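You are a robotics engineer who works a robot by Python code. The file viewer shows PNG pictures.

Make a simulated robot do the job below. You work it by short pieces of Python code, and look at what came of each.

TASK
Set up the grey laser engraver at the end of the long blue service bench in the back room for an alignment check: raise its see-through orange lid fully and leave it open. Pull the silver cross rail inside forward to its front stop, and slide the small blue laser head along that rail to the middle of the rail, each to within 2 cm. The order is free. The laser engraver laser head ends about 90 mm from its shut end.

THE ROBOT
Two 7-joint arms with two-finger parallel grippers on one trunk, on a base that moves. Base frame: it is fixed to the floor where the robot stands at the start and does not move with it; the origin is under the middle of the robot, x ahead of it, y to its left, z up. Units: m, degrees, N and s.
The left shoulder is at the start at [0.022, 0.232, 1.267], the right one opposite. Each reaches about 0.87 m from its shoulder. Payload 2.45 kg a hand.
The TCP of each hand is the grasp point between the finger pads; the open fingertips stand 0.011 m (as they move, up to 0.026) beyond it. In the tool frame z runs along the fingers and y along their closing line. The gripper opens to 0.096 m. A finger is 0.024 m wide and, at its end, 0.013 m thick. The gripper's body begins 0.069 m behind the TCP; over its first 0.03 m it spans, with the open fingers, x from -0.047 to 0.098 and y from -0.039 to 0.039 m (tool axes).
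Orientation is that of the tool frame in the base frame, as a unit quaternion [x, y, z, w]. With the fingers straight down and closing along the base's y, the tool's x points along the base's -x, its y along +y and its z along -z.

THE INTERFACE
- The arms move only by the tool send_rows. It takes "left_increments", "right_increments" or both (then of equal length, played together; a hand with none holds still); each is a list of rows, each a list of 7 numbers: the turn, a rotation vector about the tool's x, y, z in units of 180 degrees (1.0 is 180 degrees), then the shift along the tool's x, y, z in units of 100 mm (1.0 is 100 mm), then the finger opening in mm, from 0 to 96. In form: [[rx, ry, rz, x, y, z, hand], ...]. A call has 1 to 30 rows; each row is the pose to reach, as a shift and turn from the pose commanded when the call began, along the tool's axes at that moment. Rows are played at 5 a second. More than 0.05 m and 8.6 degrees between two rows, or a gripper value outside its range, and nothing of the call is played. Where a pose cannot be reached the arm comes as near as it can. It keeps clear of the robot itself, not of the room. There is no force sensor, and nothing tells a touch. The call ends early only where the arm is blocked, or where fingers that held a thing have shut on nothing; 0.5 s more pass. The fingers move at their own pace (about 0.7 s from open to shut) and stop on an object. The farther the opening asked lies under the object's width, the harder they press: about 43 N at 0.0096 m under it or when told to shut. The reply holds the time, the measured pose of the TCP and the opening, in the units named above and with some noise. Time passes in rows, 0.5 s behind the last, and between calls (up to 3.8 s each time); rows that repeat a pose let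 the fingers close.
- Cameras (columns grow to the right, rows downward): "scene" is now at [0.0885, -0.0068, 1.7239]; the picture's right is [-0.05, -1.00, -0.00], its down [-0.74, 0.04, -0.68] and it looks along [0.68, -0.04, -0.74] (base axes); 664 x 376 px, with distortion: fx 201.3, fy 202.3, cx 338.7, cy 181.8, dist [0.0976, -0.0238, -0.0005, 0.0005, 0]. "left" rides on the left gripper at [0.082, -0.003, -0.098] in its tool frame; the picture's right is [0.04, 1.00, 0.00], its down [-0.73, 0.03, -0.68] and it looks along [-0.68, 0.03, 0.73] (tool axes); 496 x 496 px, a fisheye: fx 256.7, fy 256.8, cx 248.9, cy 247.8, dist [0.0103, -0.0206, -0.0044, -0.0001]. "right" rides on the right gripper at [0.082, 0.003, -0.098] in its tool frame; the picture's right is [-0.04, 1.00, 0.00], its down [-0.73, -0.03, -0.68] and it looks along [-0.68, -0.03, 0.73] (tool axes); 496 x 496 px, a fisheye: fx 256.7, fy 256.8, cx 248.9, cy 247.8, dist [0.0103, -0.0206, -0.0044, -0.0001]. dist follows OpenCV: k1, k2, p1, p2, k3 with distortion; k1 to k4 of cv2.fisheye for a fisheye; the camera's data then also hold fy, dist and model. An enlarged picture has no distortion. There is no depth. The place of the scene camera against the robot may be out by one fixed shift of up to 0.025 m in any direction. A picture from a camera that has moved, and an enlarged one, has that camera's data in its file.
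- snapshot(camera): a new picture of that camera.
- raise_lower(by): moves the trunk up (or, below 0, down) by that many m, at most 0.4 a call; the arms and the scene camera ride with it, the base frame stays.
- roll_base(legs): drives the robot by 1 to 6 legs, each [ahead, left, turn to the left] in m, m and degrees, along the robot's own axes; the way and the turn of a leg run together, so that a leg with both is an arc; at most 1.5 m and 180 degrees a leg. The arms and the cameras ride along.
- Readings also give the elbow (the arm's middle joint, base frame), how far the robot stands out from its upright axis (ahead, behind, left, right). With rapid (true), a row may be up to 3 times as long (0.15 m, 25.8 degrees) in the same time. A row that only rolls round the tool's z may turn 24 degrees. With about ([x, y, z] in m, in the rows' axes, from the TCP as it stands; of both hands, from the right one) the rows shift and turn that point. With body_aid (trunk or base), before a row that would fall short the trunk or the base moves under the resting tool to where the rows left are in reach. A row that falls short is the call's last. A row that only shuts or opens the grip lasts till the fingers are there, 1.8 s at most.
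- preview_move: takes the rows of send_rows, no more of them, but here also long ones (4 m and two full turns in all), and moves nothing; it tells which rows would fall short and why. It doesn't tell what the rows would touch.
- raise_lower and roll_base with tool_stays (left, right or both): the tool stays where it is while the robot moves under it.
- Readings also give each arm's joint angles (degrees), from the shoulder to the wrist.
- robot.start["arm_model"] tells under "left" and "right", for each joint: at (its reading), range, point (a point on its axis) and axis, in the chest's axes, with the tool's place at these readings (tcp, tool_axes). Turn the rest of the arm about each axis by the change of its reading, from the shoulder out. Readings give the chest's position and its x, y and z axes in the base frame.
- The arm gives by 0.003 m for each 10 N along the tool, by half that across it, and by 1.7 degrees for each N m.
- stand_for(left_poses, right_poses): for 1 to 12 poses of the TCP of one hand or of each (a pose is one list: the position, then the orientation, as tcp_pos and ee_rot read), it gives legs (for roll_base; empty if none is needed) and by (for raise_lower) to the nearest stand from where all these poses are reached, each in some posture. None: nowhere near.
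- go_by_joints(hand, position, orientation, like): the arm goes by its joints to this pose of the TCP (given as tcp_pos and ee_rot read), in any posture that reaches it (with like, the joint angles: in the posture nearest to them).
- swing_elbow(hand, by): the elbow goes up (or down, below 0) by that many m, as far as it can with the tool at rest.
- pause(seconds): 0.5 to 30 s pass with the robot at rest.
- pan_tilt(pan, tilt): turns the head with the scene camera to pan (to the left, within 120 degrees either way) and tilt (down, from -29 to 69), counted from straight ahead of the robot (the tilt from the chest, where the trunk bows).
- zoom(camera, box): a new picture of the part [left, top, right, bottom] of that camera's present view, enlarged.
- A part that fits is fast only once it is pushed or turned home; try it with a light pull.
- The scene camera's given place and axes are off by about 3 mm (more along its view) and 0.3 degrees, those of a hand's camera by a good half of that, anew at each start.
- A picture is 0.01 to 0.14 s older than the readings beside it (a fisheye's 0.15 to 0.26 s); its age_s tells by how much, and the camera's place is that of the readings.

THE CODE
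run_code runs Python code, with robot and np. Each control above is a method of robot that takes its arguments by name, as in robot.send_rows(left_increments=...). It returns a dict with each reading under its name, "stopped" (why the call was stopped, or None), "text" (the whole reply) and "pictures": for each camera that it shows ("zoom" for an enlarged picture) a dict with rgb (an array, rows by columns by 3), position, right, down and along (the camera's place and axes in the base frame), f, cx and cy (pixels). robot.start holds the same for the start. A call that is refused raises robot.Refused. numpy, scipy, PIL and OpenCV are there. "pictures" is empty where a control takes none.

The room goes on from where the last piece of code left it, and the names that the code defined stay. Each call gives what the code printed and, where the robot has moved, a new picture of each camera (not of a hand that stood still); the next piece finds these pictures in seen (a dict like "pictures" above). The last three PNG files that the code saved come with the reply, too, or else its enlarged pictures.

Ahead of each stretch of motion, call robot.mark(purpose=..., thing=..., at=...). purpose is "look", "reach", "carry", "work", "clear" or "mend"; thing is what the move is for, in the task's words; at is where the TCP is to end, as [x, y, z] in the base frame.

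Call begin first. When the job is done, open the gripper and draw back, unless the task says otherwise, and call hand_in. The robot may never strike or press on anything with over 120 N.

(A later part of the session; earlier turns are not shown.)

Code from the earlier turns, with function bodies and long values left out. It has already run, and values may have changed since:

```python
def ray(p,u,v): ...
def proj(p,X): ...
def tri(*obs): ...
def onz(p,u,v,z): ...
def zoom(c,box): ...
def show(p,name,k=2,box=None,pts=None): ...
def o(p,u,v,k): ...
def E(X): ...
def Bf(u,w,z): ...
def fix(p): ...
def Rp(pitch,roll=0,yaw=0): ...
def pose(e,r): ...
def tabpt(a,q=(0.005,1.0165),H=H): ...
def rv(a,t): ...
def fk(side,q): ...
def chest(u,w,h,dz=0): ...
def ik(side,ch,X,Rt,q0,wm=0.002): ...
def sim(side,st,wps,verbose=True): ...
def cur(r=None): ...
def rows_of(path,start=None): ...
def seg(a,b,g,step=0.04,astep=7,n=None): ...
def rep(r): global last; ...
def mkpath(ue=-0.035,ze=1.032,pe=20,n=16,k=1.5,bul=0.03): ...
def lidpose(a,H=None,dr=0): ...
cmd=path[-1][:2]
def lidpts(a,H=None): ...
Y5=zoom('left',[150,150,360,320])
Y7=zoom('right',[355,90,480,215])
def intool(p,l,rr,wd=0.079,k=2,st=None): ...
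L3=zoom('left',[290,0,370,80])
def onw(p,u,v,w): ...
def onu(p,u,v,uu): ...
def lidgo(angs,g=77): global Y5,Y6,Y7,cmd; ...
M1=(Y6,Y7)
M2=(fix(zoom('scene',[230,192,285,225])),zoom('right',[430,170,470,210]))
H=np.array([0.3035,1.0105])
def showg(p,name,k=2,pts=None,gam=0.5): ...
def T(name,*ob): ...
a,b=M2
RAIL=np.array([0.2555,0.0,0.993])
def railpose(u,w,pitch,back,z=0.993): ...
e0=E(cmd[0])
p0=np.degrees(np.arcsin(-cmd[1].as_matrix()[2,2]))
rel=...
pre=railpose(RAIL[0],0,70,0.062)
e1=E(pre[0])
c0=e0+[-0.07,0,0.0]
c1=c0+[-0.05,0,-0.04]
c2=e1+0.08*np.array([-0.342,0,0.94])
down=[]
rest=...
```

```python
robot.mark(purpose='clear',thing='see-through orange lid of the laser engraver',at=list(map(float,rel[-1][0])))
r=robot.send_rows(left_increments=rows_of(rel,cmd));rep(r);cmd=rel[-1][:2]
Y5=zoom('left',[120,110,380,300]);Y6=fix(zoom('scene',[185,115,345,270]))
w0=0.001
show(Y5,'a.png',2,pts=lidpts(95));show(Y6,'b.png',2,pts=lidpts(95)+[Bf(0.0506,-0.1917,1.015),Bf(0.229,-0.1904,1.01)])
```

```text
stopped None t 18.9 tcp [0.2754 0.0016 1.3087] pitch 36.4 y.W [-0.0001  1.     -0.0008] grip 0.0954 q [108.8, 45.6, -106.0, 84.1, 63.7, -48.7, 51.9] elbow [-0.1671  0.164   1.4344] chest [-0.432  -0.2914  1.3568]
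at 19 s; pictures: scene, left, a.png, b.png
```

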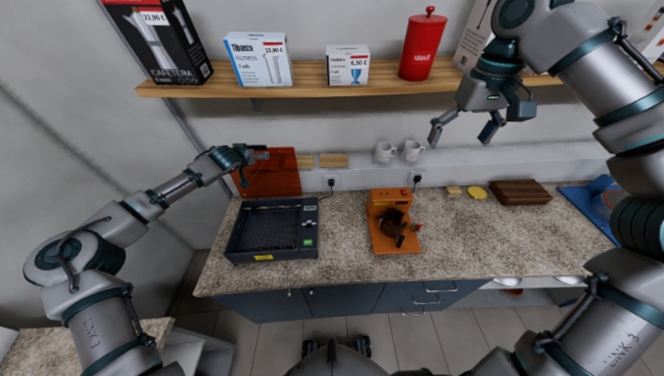

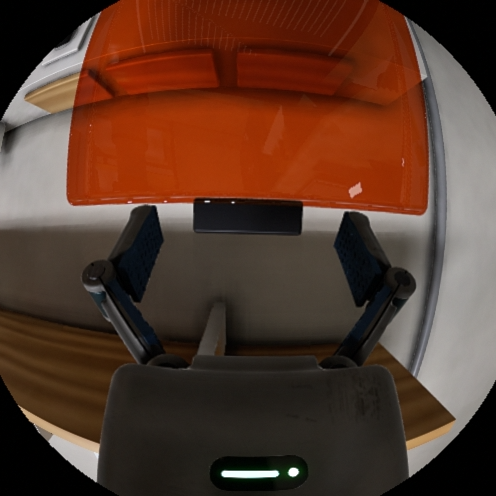

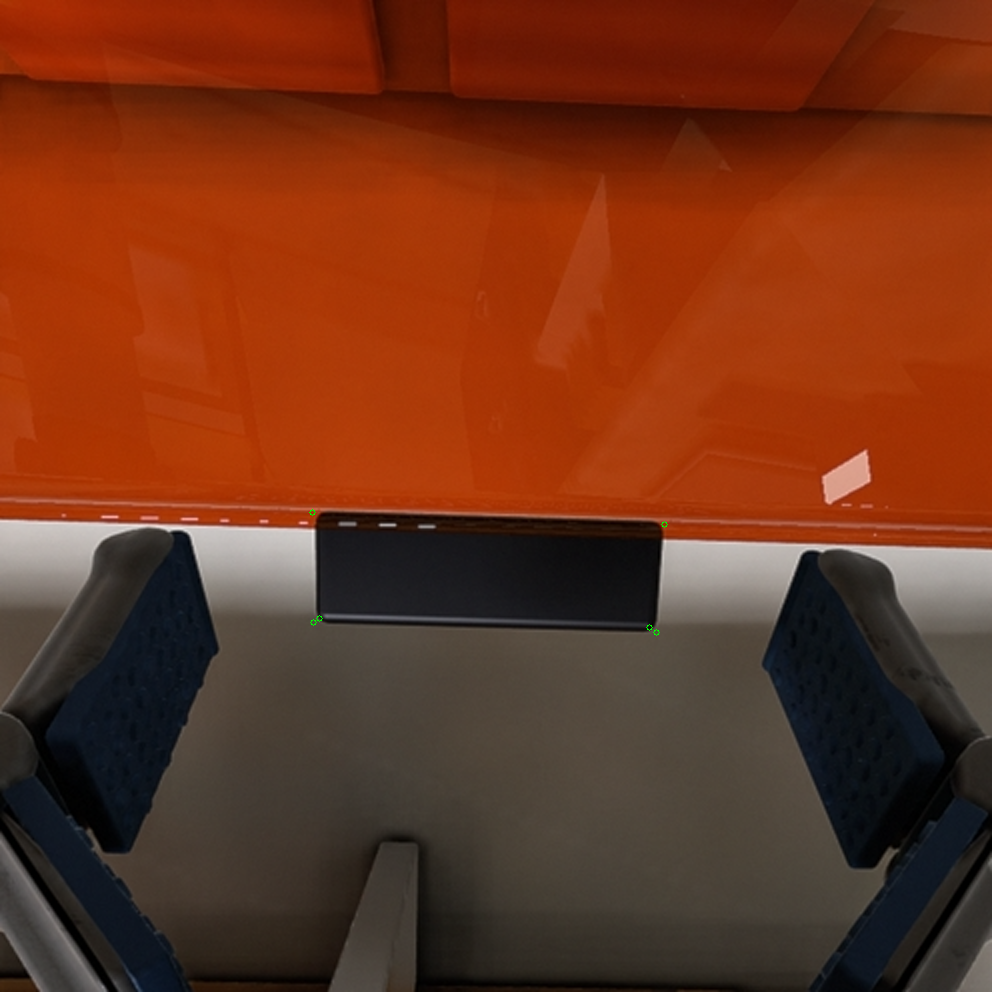

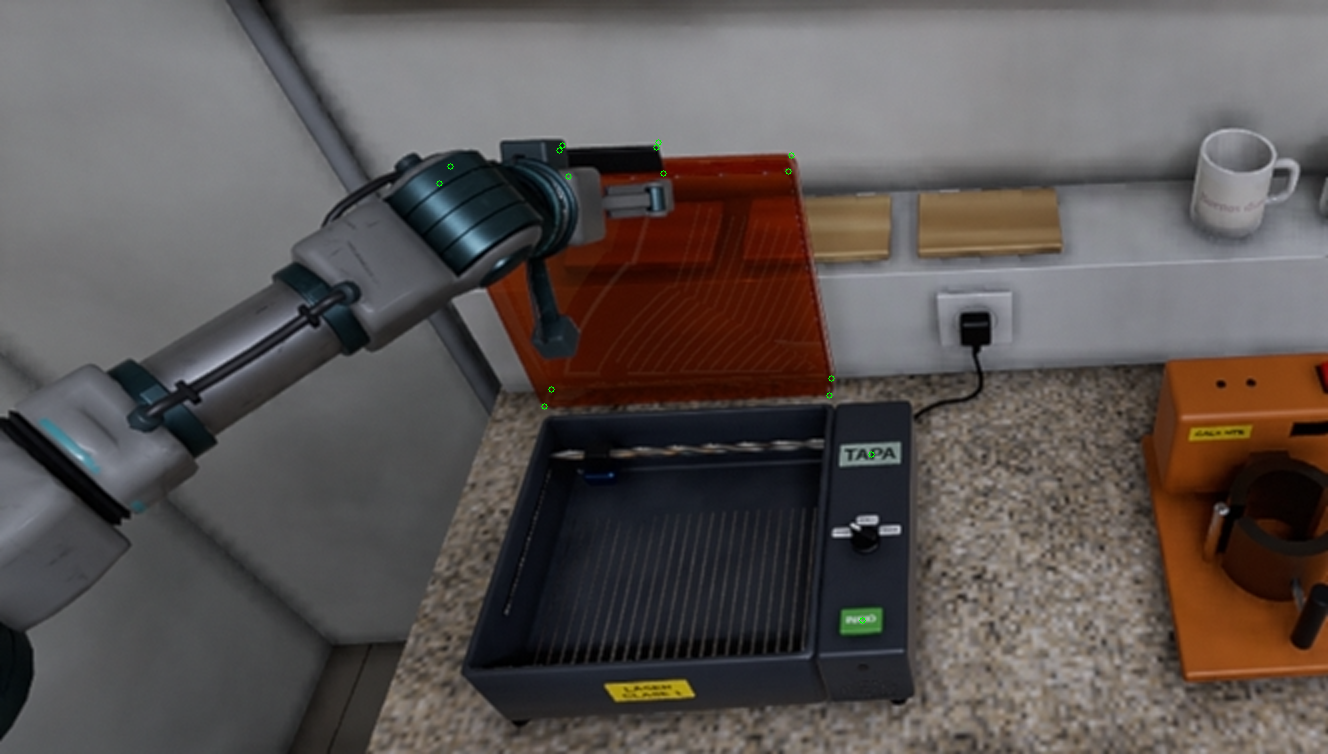

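```python
robot.mark(purpose='reach',thing='silver cross rail',at=list(map(float,railpose(RAIL[0],0,70,0.015)[0])))
r=robot.send_rows(left_increments=rows_of(down,cmd));rep(r);cmd=down[-1][:2]
print('dev',E(cur()[0])-E(cmd[0]))
L4=zoom('left',[130,30,370,290]);Y6=fix(zoom('scene',[215,170,315,240]))
X,Rt=cur()
pts=[Bf(RAIL[0],w,RAIL[2]) for w in (-0.13,-0.06,0,0.05)]+[Bf(u,w,1.003) for u in (0.247,0.266) for w in (0.076,0.099)]+[X+Rt.apply([x,y,0.026]) for x in (-.012,.012) for y in (-.014,.014)]+[Bf(0.291,w,1.008) for w in (-0.05,0,0.05)]
showg(L4,'a.png',2.5,pts=pts,gam=.7);showg(Y6,'b.png',2,pts=pts,gam=.7)
```

```text
stopped None t 22.7 tcp [0.2328 0.0003 1.0531] pitch 70.1 y.W [0.9402 0.0033 0.3405] grip 0.0288 q [92.9, 34.7, -116.4, 65.4, 91.5, -51.3, -56.4] elbow [-0.119   0.113   1.3589] chest [-0.4303 -0.2929  1.3559]
dev [-0.0015  0.0003  0.0018]
at 23 s; pictures: scene, left, a.png, b.png
```

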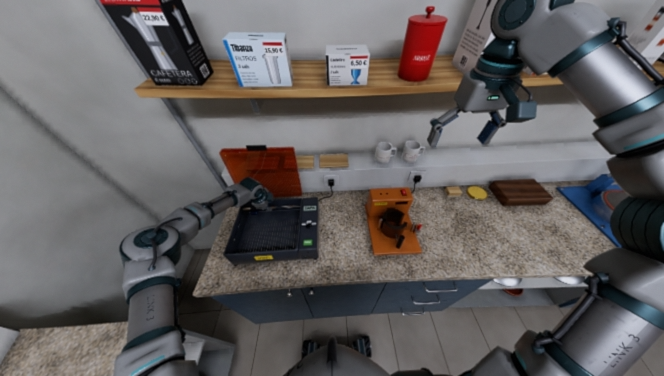

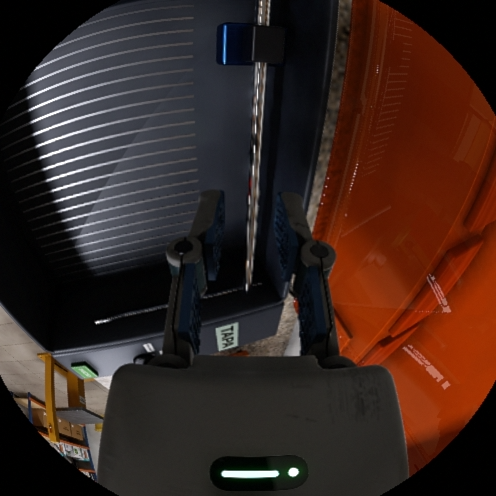

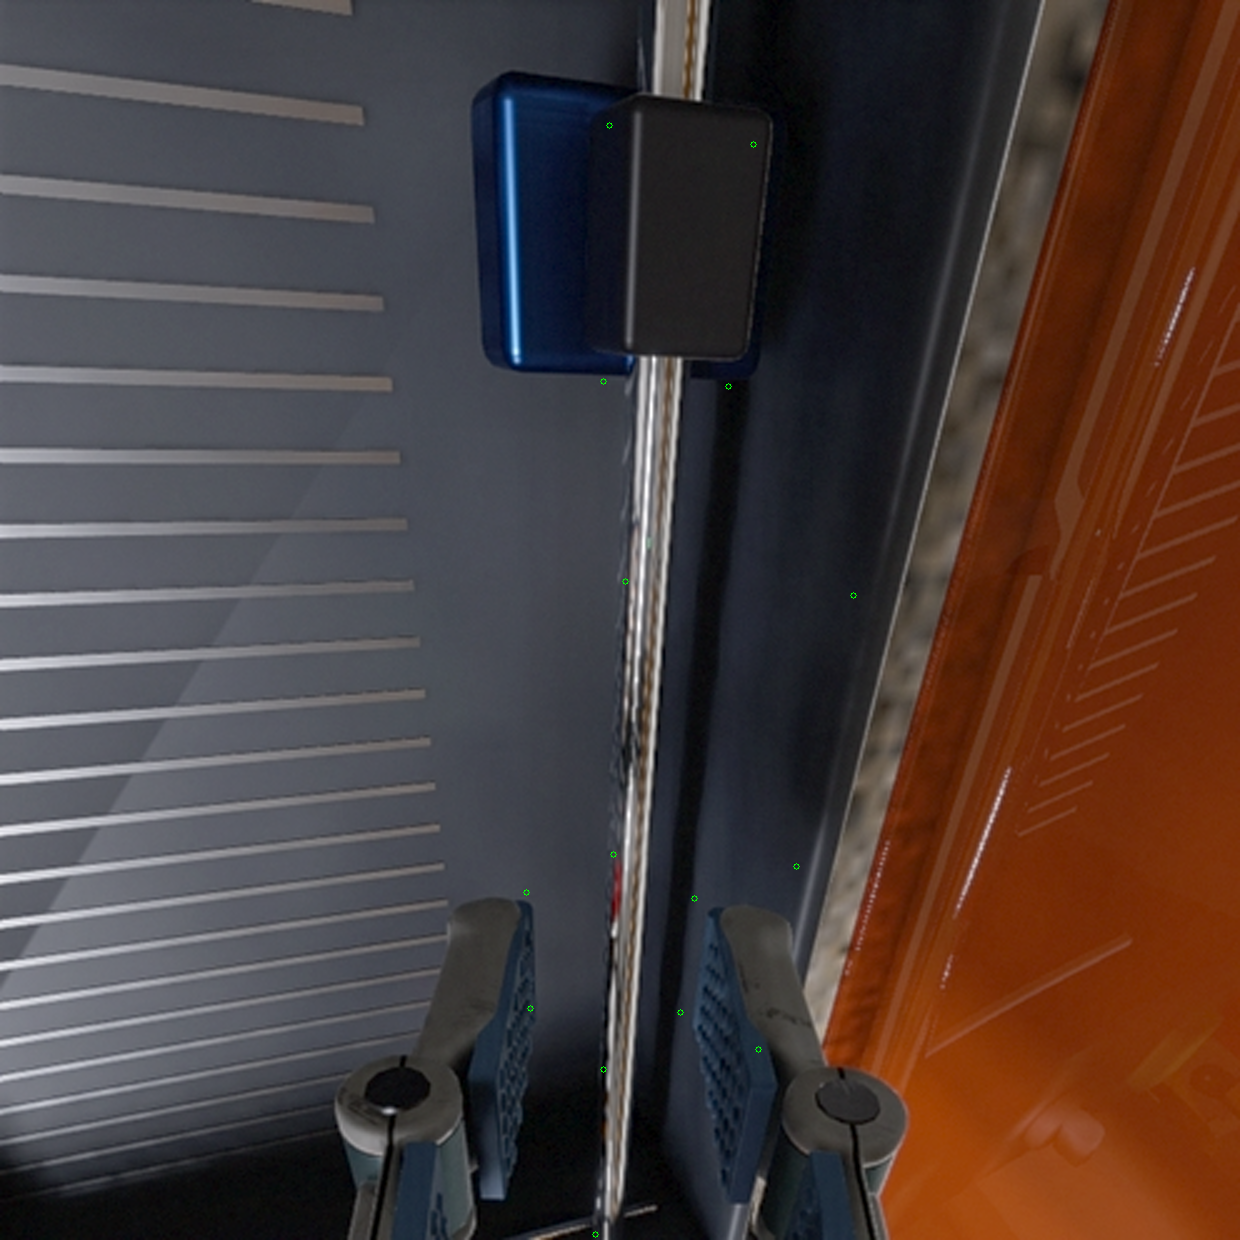

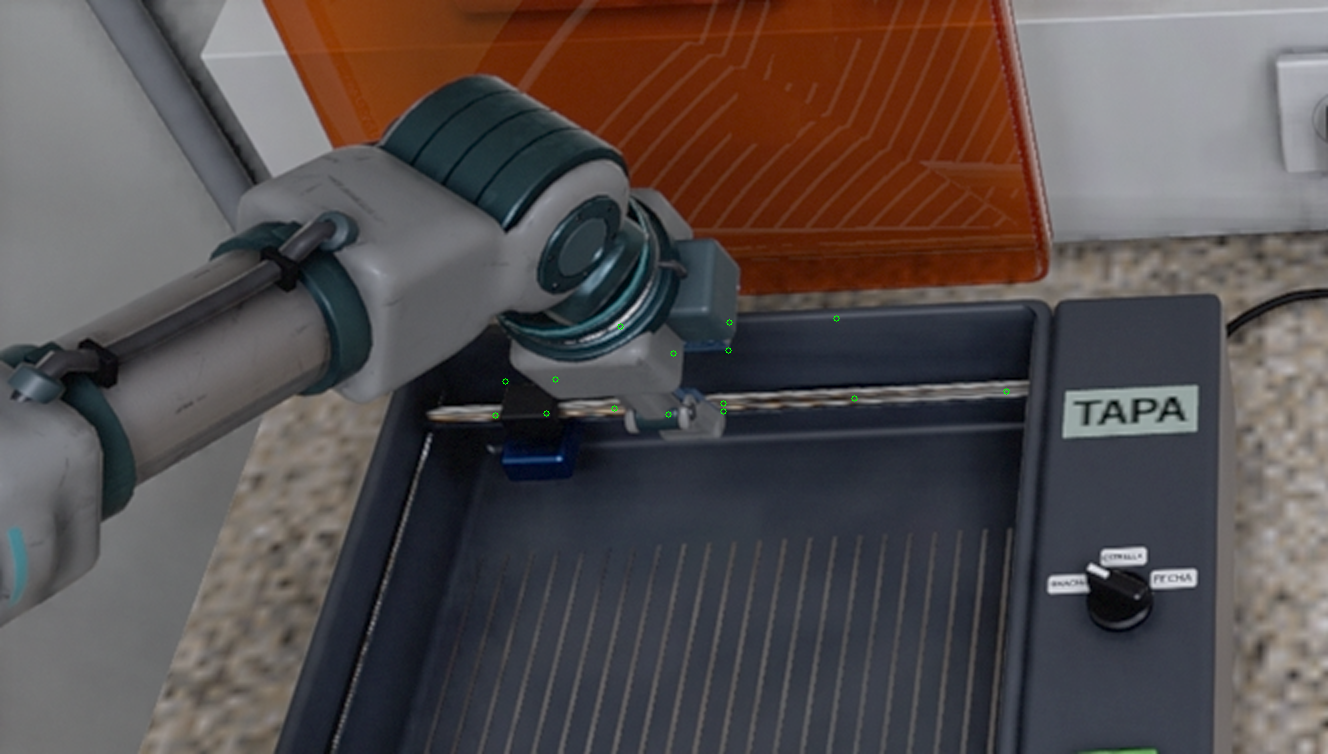

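```python
RAIL[0]=0.258
g=railpose(RAIL[0],0,70,0.013)
robot.mark(purpose='reach',thing='silver cross rail',at=list(map(float,g[0])))
path=seg(cmd,g,28,n=3)+[(g[0],g[1],5)]
r=robot.send_rows(left_increments=rows_of(path,cmd));rep(r);cmd=g
print('dev',E(cur()[0])-E(cmd[0]))
L5=zoom('left',[130,60,370,320]);showg(L5,'a.png',2,gam=.7)
```

```text
stopped None t 24.5 tcp [0.2517 0.0004 1.0073] pitch 69.8 y.W [0.9387 0.0041 0.3448] grip 0.0099 q [85.8, 29.8, -113.9, 54.2, 92.9, -48.3, -62.2] elbow [-0.1061  0.0854  1.3215] chest [-0.4301 -0.2931  1.3559]
dev [-0.0019  0.0004  0.0021]
at 25 s; pictures: scene, left, a.png
```

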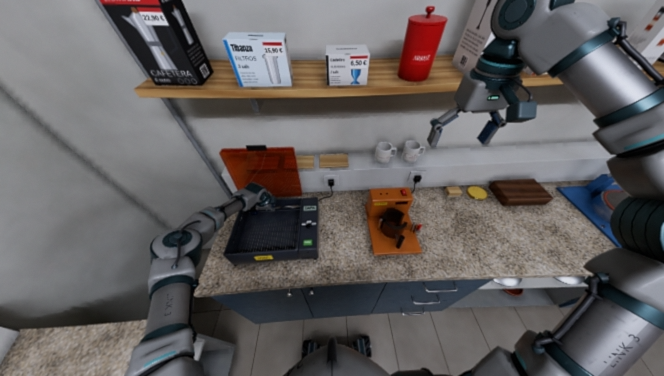

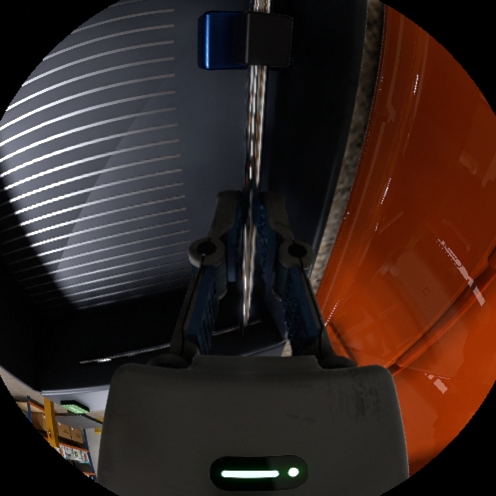

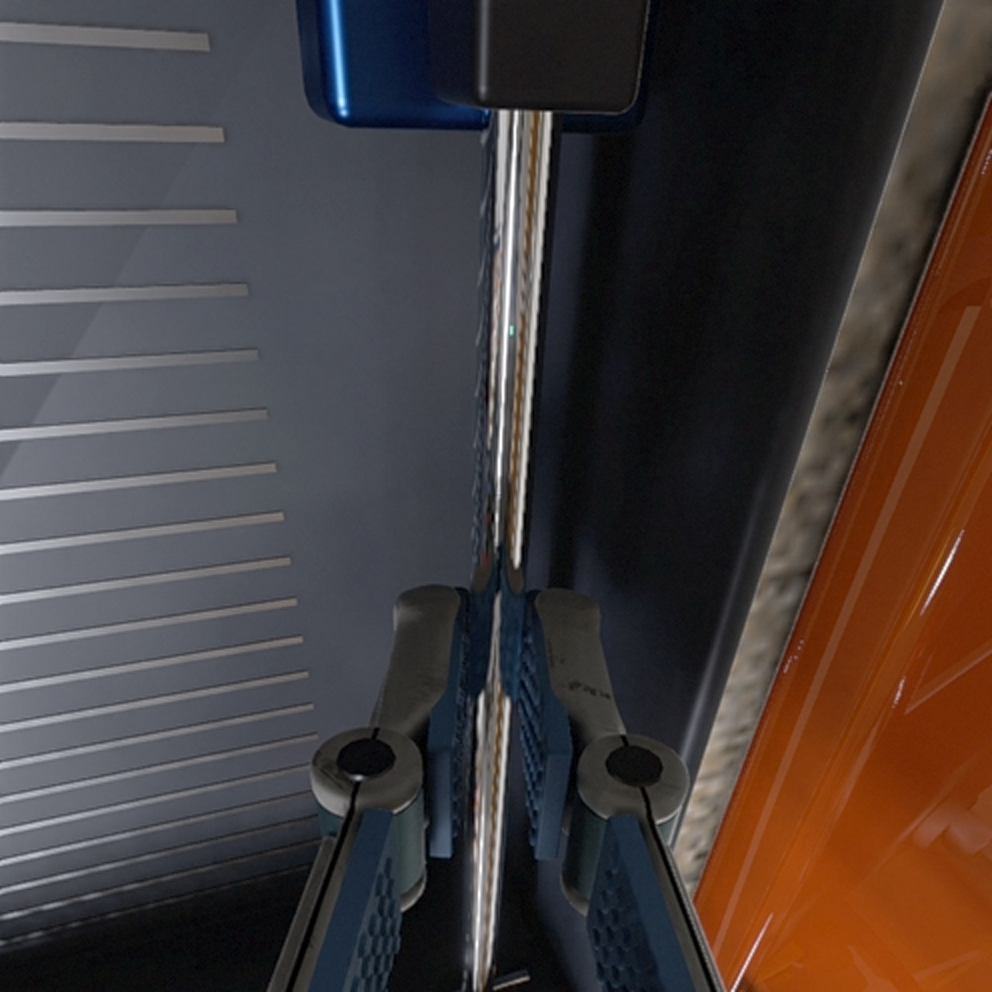

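```python
robot.mark(purpose='work',thing='silver cross rail',at=list(map(float,railpose(0.105,0,70,0.013)[0])))
def pull(us):
    global cmd,L5,Y6,Y7
    path=[(*railpose(u,0,70,0.013),5) for u in us]
    r=robot.send_rows(left_increments=rows_of(path,cmd));rep(r);cmd=path[-1][:2]
    print('dev',E(cur()[0])-E(cmd[0]))
    pts=[Bf(us[-1],w,RAIL[2]) for w in (-0.13,-0.06,0.05,0.125)]+[Bf(0.0506,-0.1917,1.015),Bf(0.229,-0.1904,1.01)]
    Y6=fix(zoom('scene',[215,190,325,268]));Y7=zoom('right',[355,120,480,245])
    showg(Y6,'a.png',2,pts=pts,gam=.7);showg(Y7,'b.png',2,pts=pts,gam=.7)
pull([0.252,0.238,0.22,0.20,0.18,0.16,0.143,0.131,0.123])
```

```text
stopped None t 26.8 tcp [0.1165 0.0006 1.0071] pitch 69.8 y.W [0.9387 0.0015 0.3448] grip 0.0099 q [95.2, 48.4, -123.5, 96.1, 70.5, -47.5, -31.6] elbow [-0.1695  0.1827  1.3618] chest [-0.4314 -0.2945  1.356 ]
dev [-0.002   0.0006  0.0019]
at 27 s; pictures: scene, left, a.png, b.png
```

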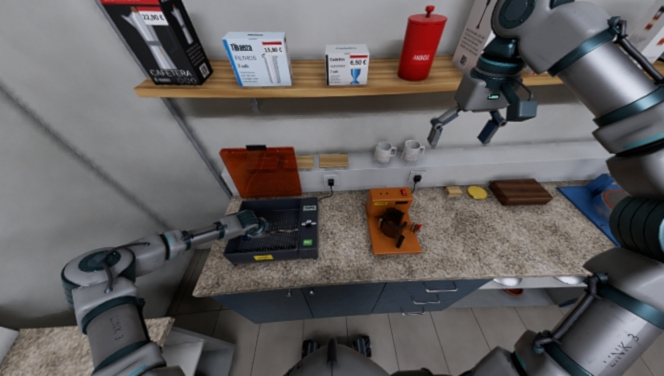

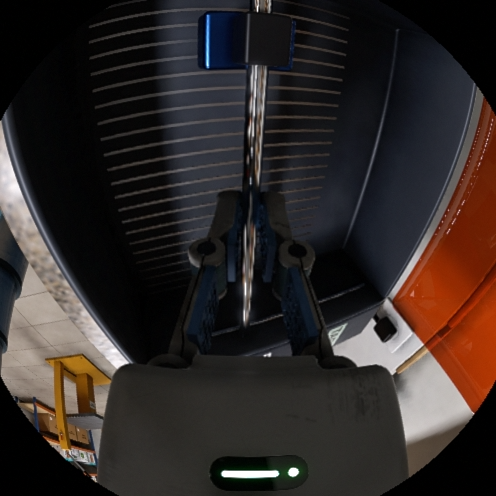

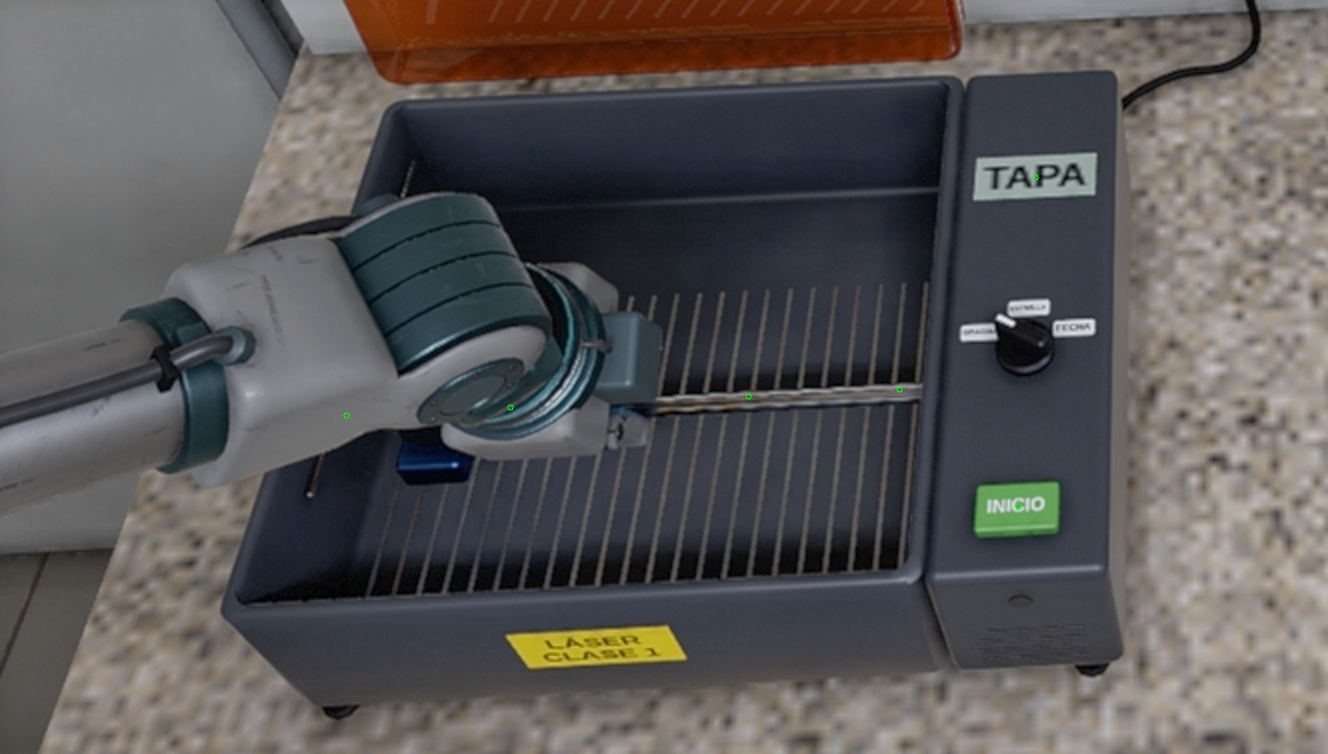

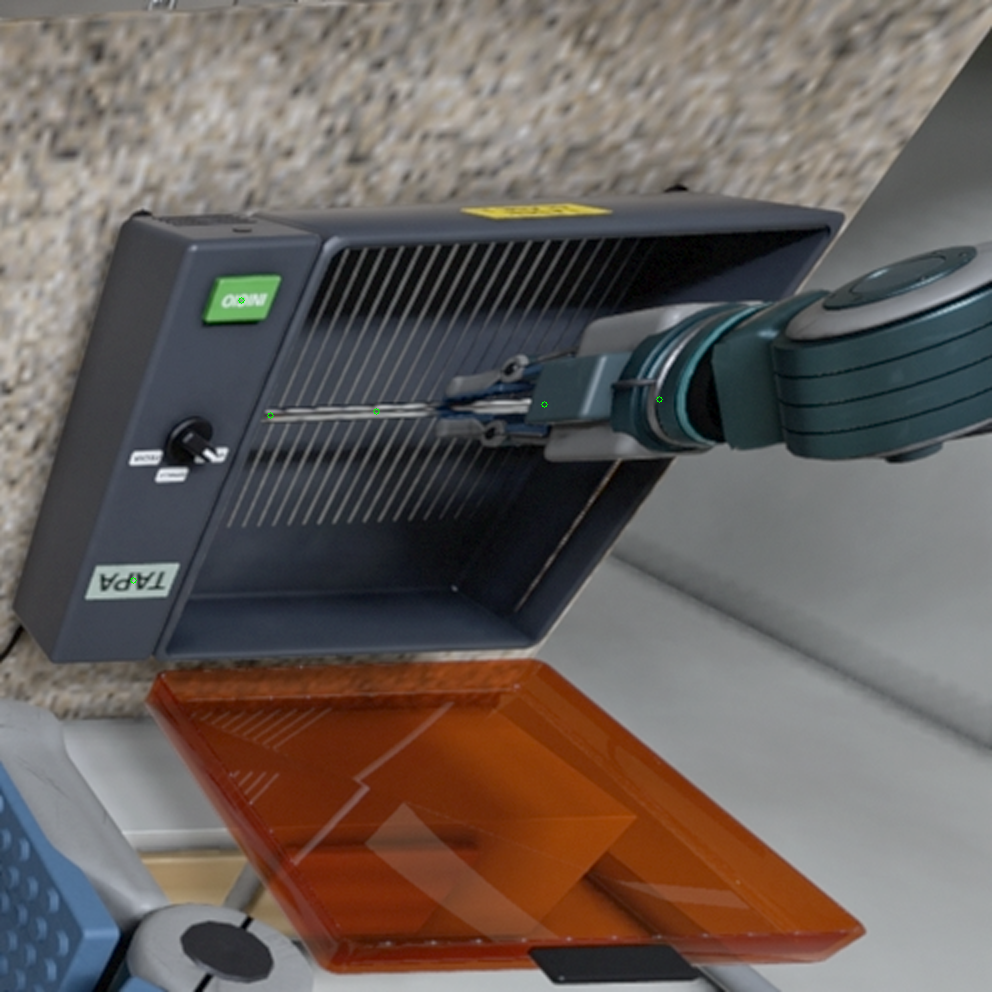

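```python
pull([0.116,0.110,0.105,0.102])
```

```text
stopped None t 27.7 tcp [0.1033 0.0012 1.0076] pitch 69.6 y.W [0.9375 0.001  0.348 ] grip 0.0099 q [95.5, 50.6, -123.7, 100.4, 67.1, -48.4, -28.4] elbow [-0.1791  0.1913  1.3626] chest [-0.4286 -0.2932  1.3554]
dev [0.0057 0.0012 0.0024]
at 28 s; pictures: scene, right, left, a.png, b.png
```

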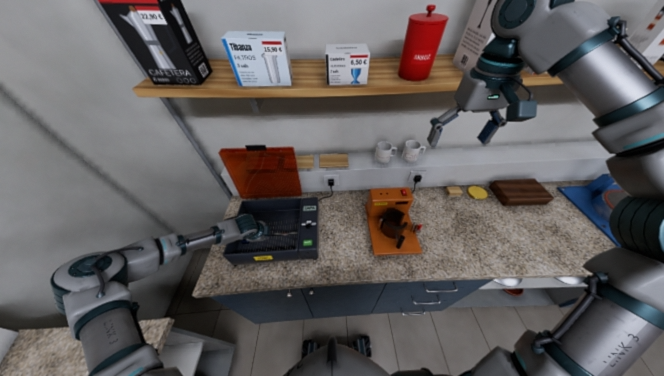

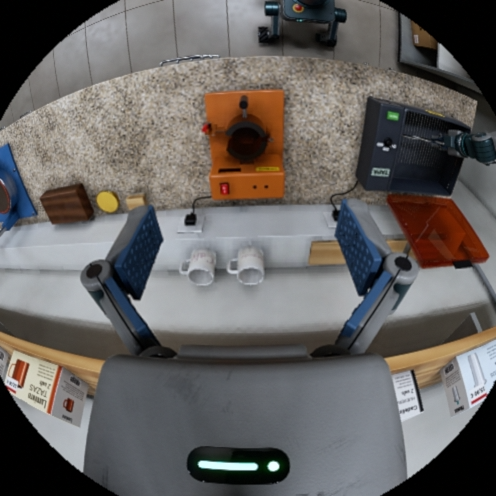

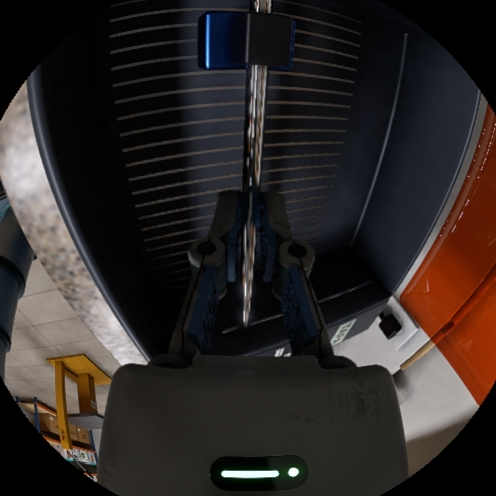

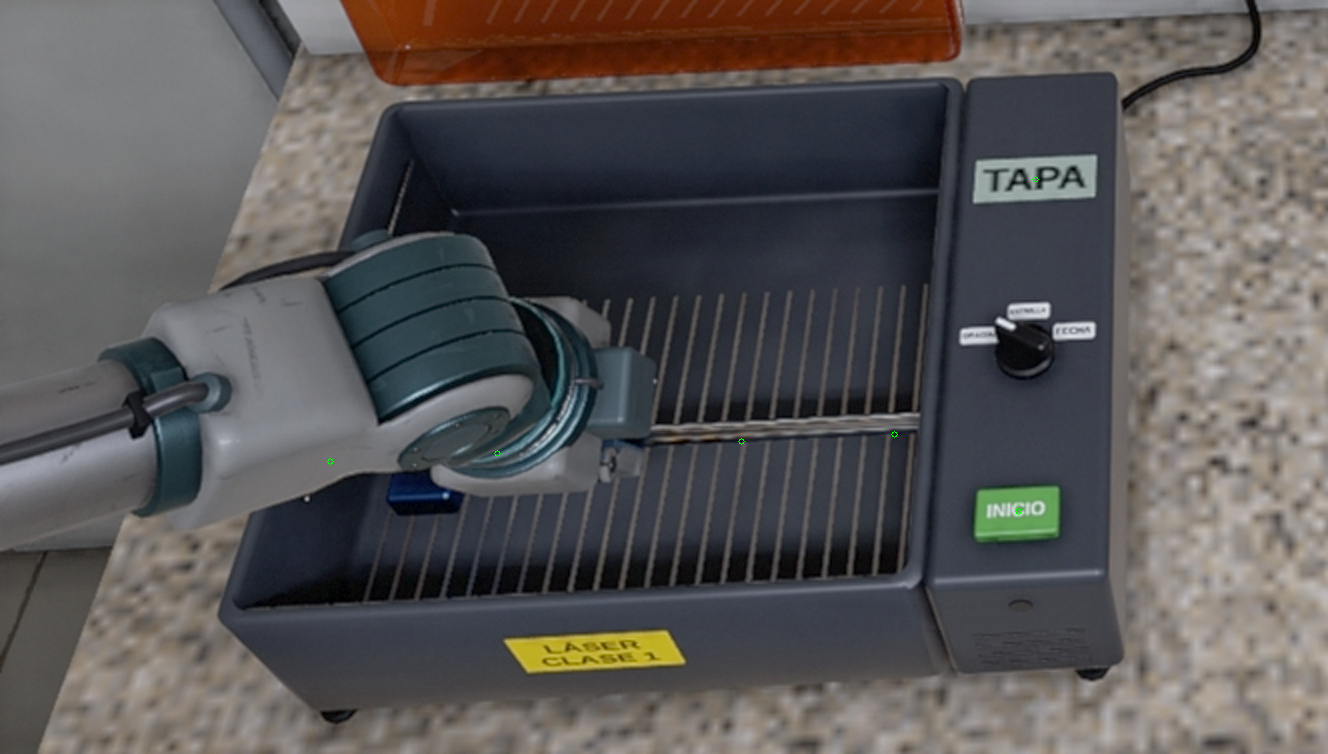

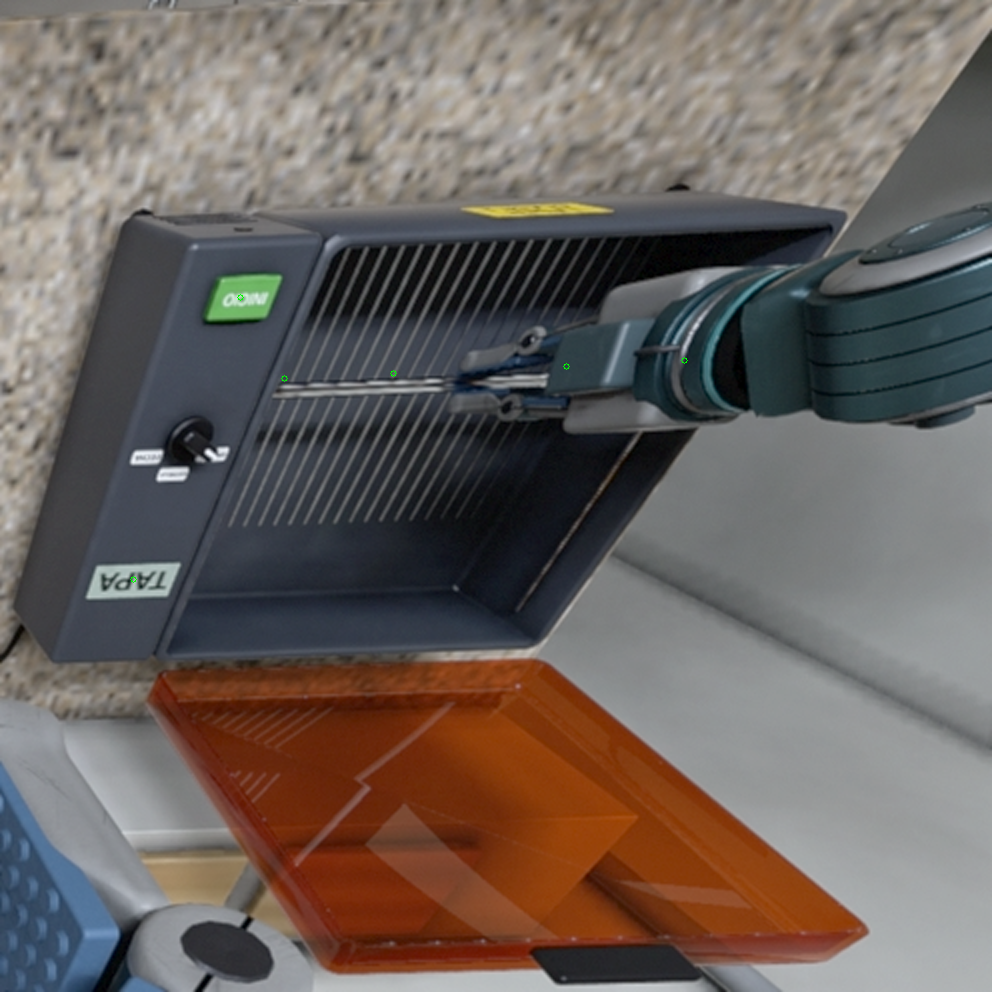

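```python
UR=0.1090
g=(Bf(UR+0.0005,0.0905,0.994),Rp(90,90))
robot.mark(purpose='reach',thing='small blue laser head',at=list(map(float,g[0])))
a=railpose(UR,0,70,0.013)
path=[(*a,30),(*railpose(UR,0.004,71,0.013),64)]
path+=seg(path[-1][:2],g,64,n=7)
print(robot.preview_move(left_increments=rows_of(path,cmd))['text'])
r=robot.send_rows(left_increments=rows_of(path,cmd));rep(r);cmd=g
print('dev',E(cur()[0])-E(cmd[0]))
L5=zoom('left',[130,100,370,340]);showg(L5,'a.png',2,gam=.7)
Y7=zoom('right',[400,115,480,195]);showg(Y7,'b.png',2,gam=.7)
```

```text
every row is in reach
stopped None t 30.6 tcp [0.1086 0.0929 0.9945] pitch 89.9 y.W [1.     0.0022 0.0018] grip 0.0636 q [91.3, 48.0, -120.1, 74.3, 99.5, -62.0, -66.4] elbow [-0.1677  0.1767  1.3501] chest [-0.4306 -0.292   1.3568]
dev [-0.0009  0.0024  0.0005]
at 31 s; pictures: scene, right, left, a.png, b.png
```

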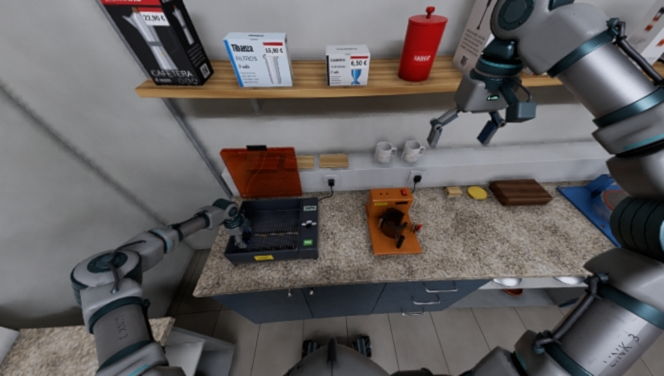

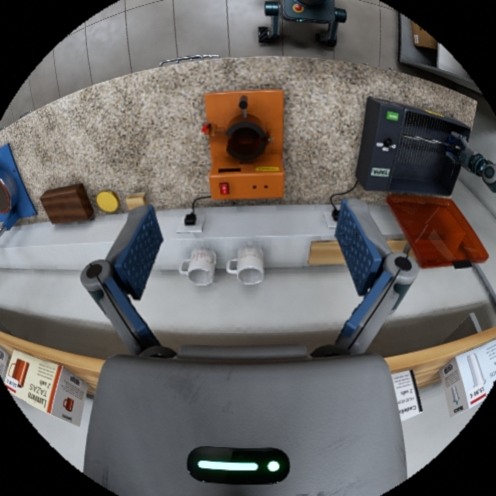

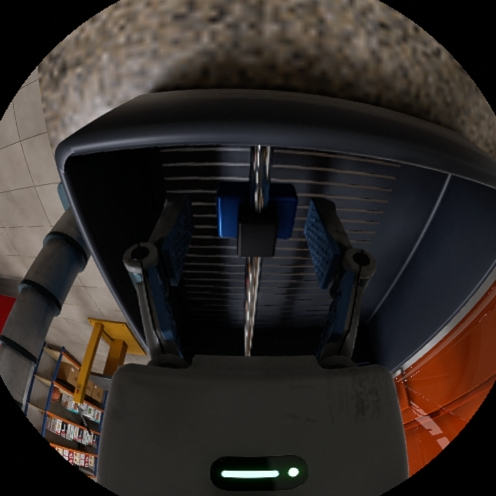

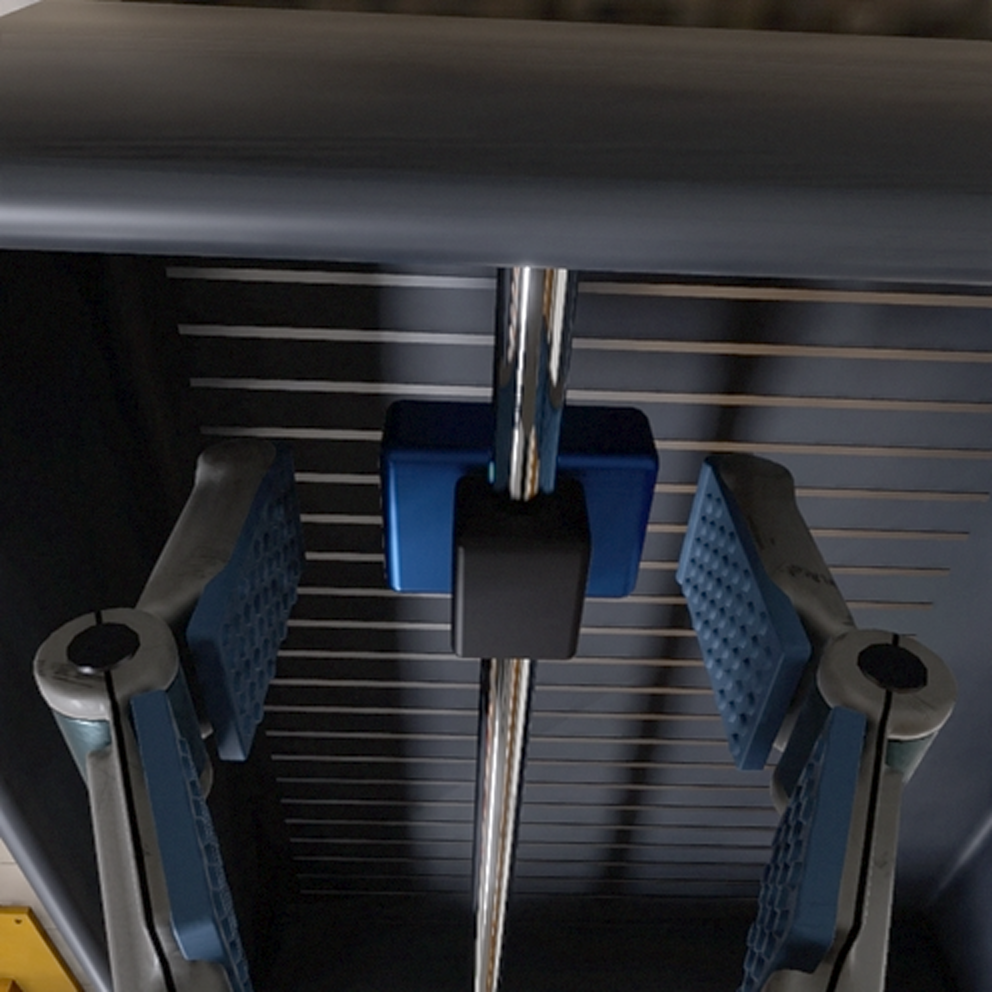

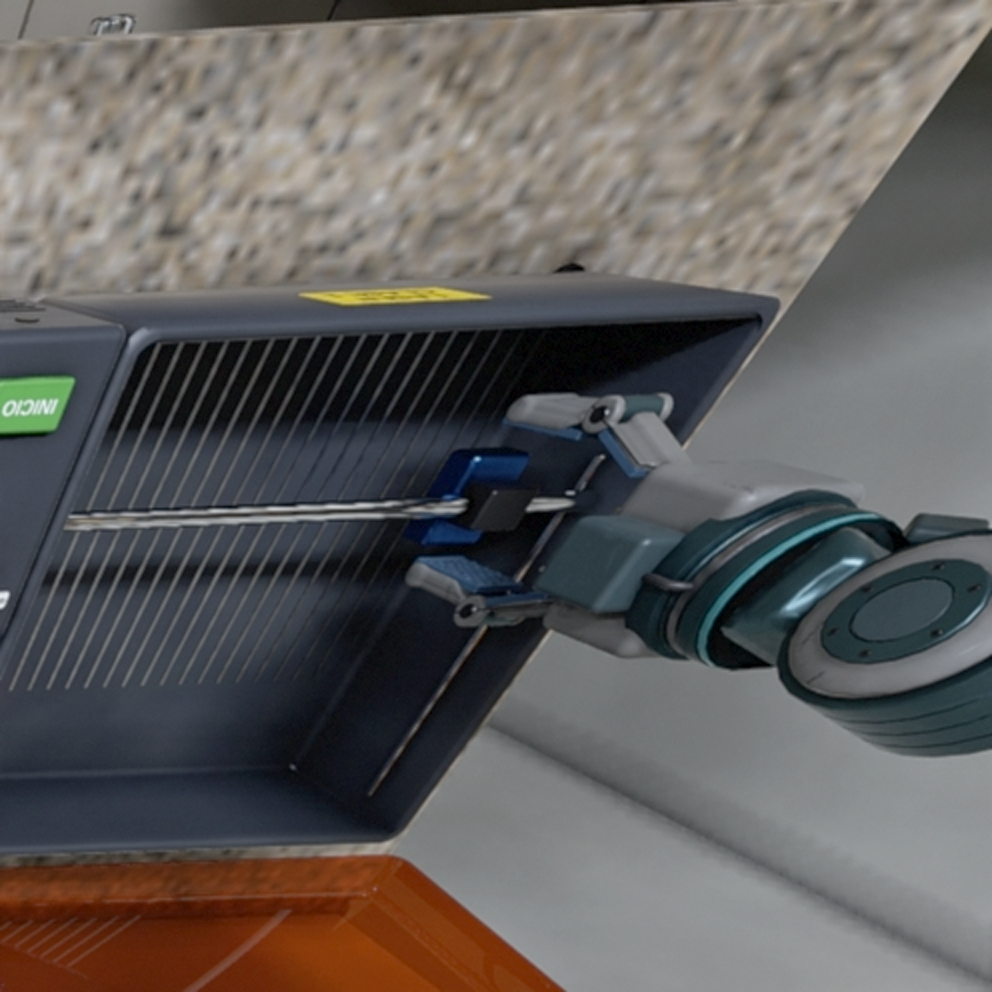

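```python
uh=0.1112;Rv=Rp(90,90)
path=[(Bf(uh,0.0905,0.994),Rv,50),(Bf(uh,0.0905,0.994),Rv,35)]
r=robot.send_rows(left_increments=rows_of(path,cmd));rep(r);cmd=path[-1][:2]
G0=zoom('left',[130,100,370,340]);showg(G0,'a.png',1.5,gam=.7)
if 0.037<r['left_grip_width']<0.047 and not r['stopped']:
    robot.mark(purpose='work',thing='small blue laser head',at=list(map(float,Bf(uh,0.0,0.994))))
    path=[(Bf(uh,w,0.994),Rv,35) for w in (0.085,0.073,0.057,0.04,0.024,0.011,0.003,0.0)]
    r=robot.send_rows(left_increments=rows_of(path,cmd));rep(r);cmd=path[-1][:2]
    print('dev',E(cur()[0])-E(cmd[0]))
    G1=zoom('left',[130,100,370,340]);showg(G1,'b.png',1.5,gam=.7)
    Y7=zoom('right',[385,105,480,200]);showg(Y7,'c.png',2,gam=.7,pts=[Bf(0.11,w,0.993) for w in (-0.137,0,0.137)])
```

```text
stopped None t 31.3 tcp [0.1111 0.0909 0.9953] pitch 89.8 y.W [ 1.     -0.0005  0.001 ] grip 0.0441 q [91.2, 47.6, -119.9, 73.5, 99.8, -62.1, -66.8] elbow [-0.167   0.1756  1.3479] chest [-0.4301 -0.292   1.3569]
stopped None t 34.0 tcp [ 0.1114 -0.      0.9962] pitch 89.7 y.W [1.     0.0022 0.0045] grip 0.0441 q [92.4, 40.5, -120.7, 79.5, 97.5, -61.2, -53.3] elbow [-0.1377  0.1435  1.3534] chest [-0.4301 -0.292   1.3559]
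dev [ 0.0002 -0.      0.0022]
at 34 s; pictures: scene, left, a.png, b.png, c.png
```

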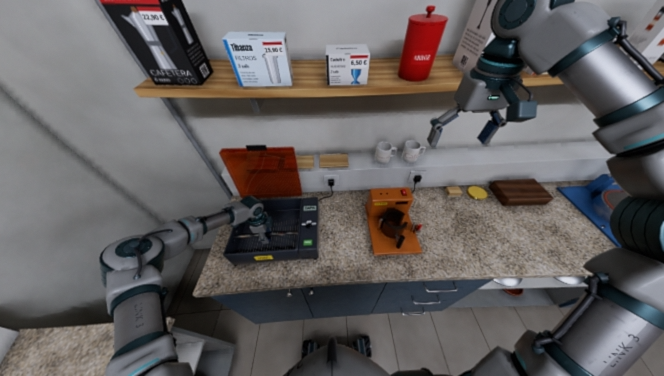

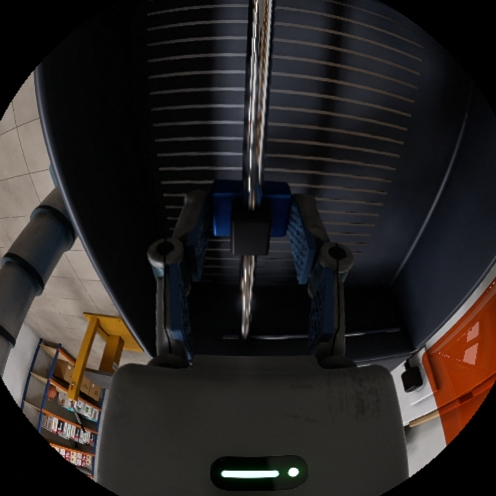

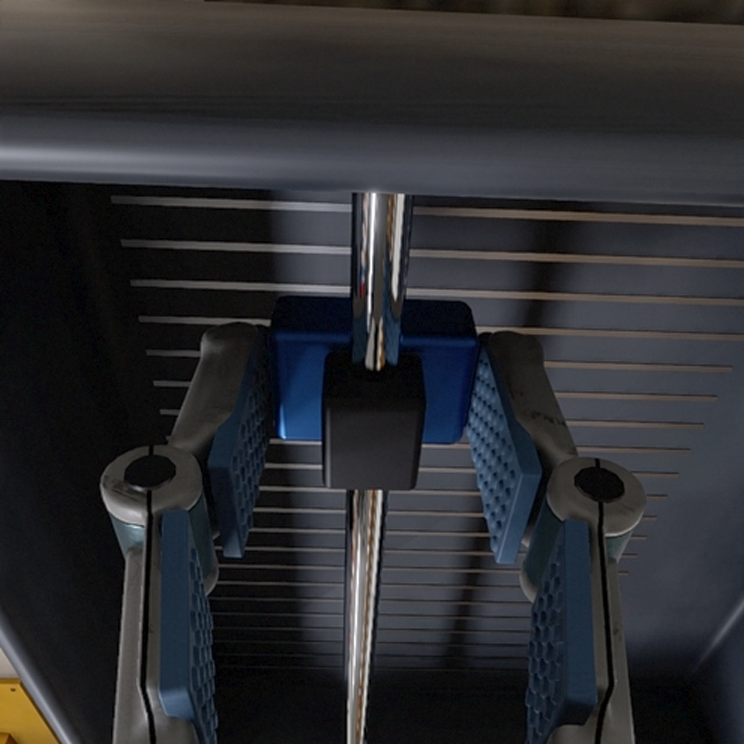

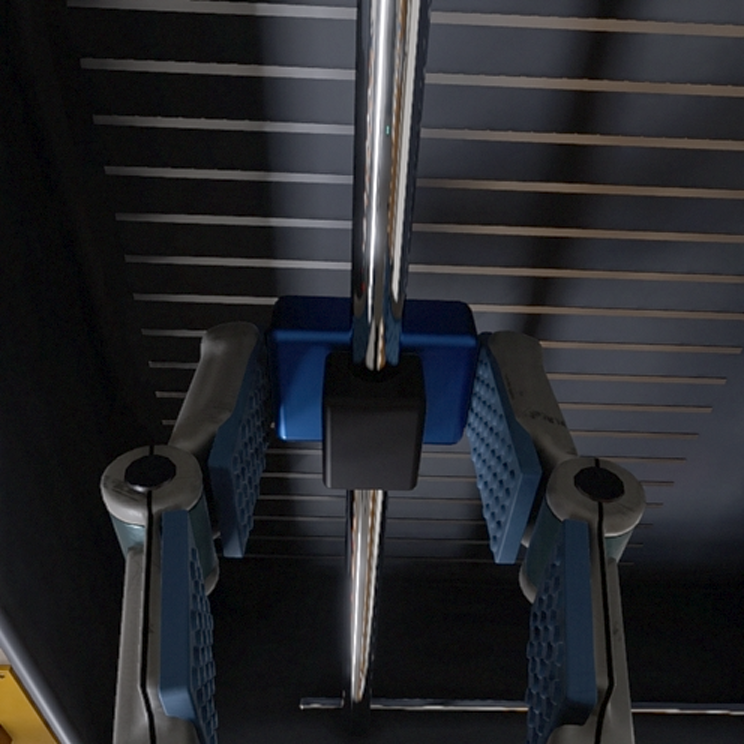

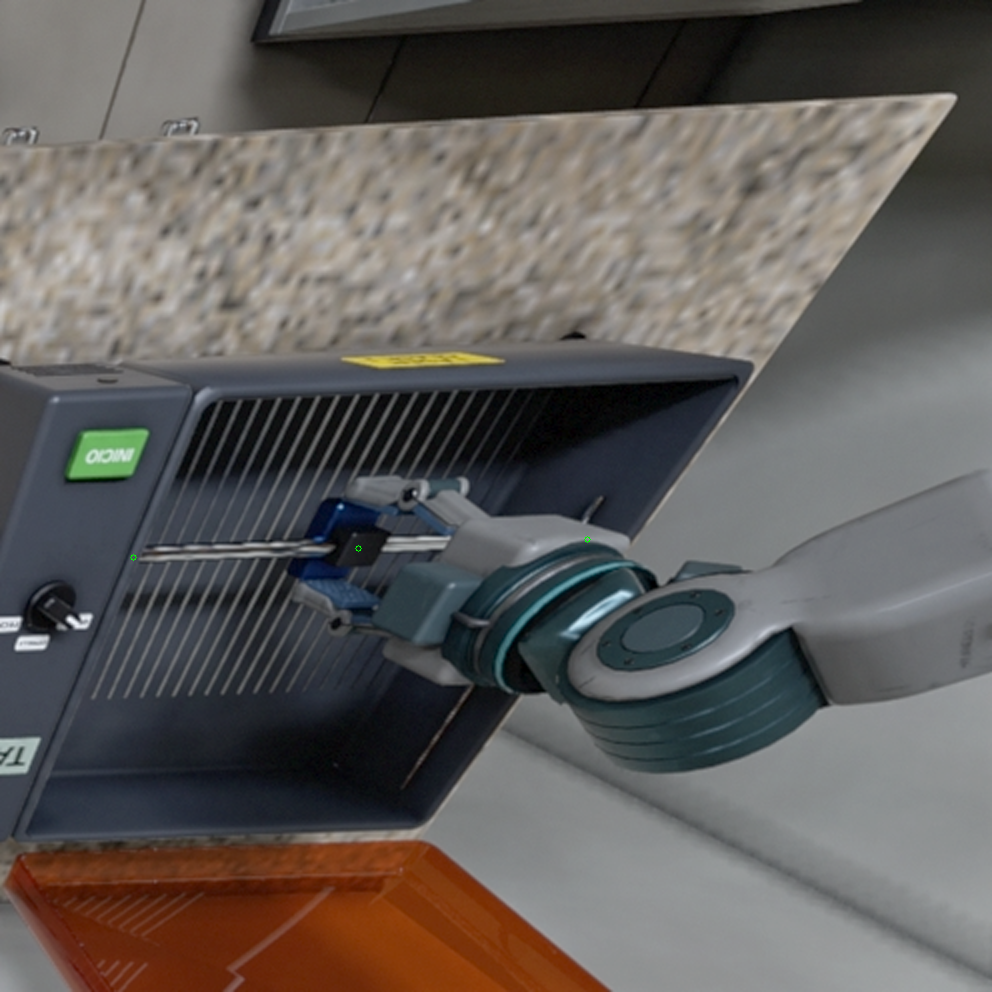

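```python
es=[(uh,0,0.994,68),(uh,0,1.01,70),(uh,0,1.04,80),(0.106,0,1.075,96),(0.094,0.003,1.11,96),(0.074,0.008,1.14,96),(0.05,0.014,1.162,96),(0.03,0.02,1.175,96)]
path=[(Bf(*e[:3]),Rv,e[3]) for e in es]
pv=robot.preview_move(left_increments=rows_of(path,cmd))['text'];print(pv)
if 'every row' in pv:
    robot.mark(purpose='clear',thing='small blue laser head',at=list(map(float,path[-1][0])))
    r=robot.send_rows(left_increments=rows_of(path,cmd));rep(r);cmd=path[-1][:2]
    pts=[Bf(0.11,w,0.993) for w in (-0.137,0,0.137)]+[Bf(0.0506,-0.1917,1.015)]+lidpts(95)
    F1=fix(zoom('scene',[200,135,335,270]));F2=zoom('right',[355,120,480,255]);F3=zoom('left',[180,20,400,260])
    showg(F1,'a.png',2,pts=pts,gam=.7);showg(F2,'b.png',2,pts=pts,gam=.7);showg(F3,'c.png',2,pts=pts[:3],gam=.7)
```

```text
every row is in reach
stopped None t 36.7 tcp [0.0286 0.02   1.1769] pitch 89.8 y.W [ 1.     -0.0005  0.001 ] grip 0.0955 q [115.6, 57.6, -118.4, 105.4, 101.2, -80.0, -46.5] elbow [-0.2262  0.2165  1.4361] chest [-0.4313 -0.2927  1.3564]
at 37 s; pictures: scene, left, a.png, b.png, c.png
```

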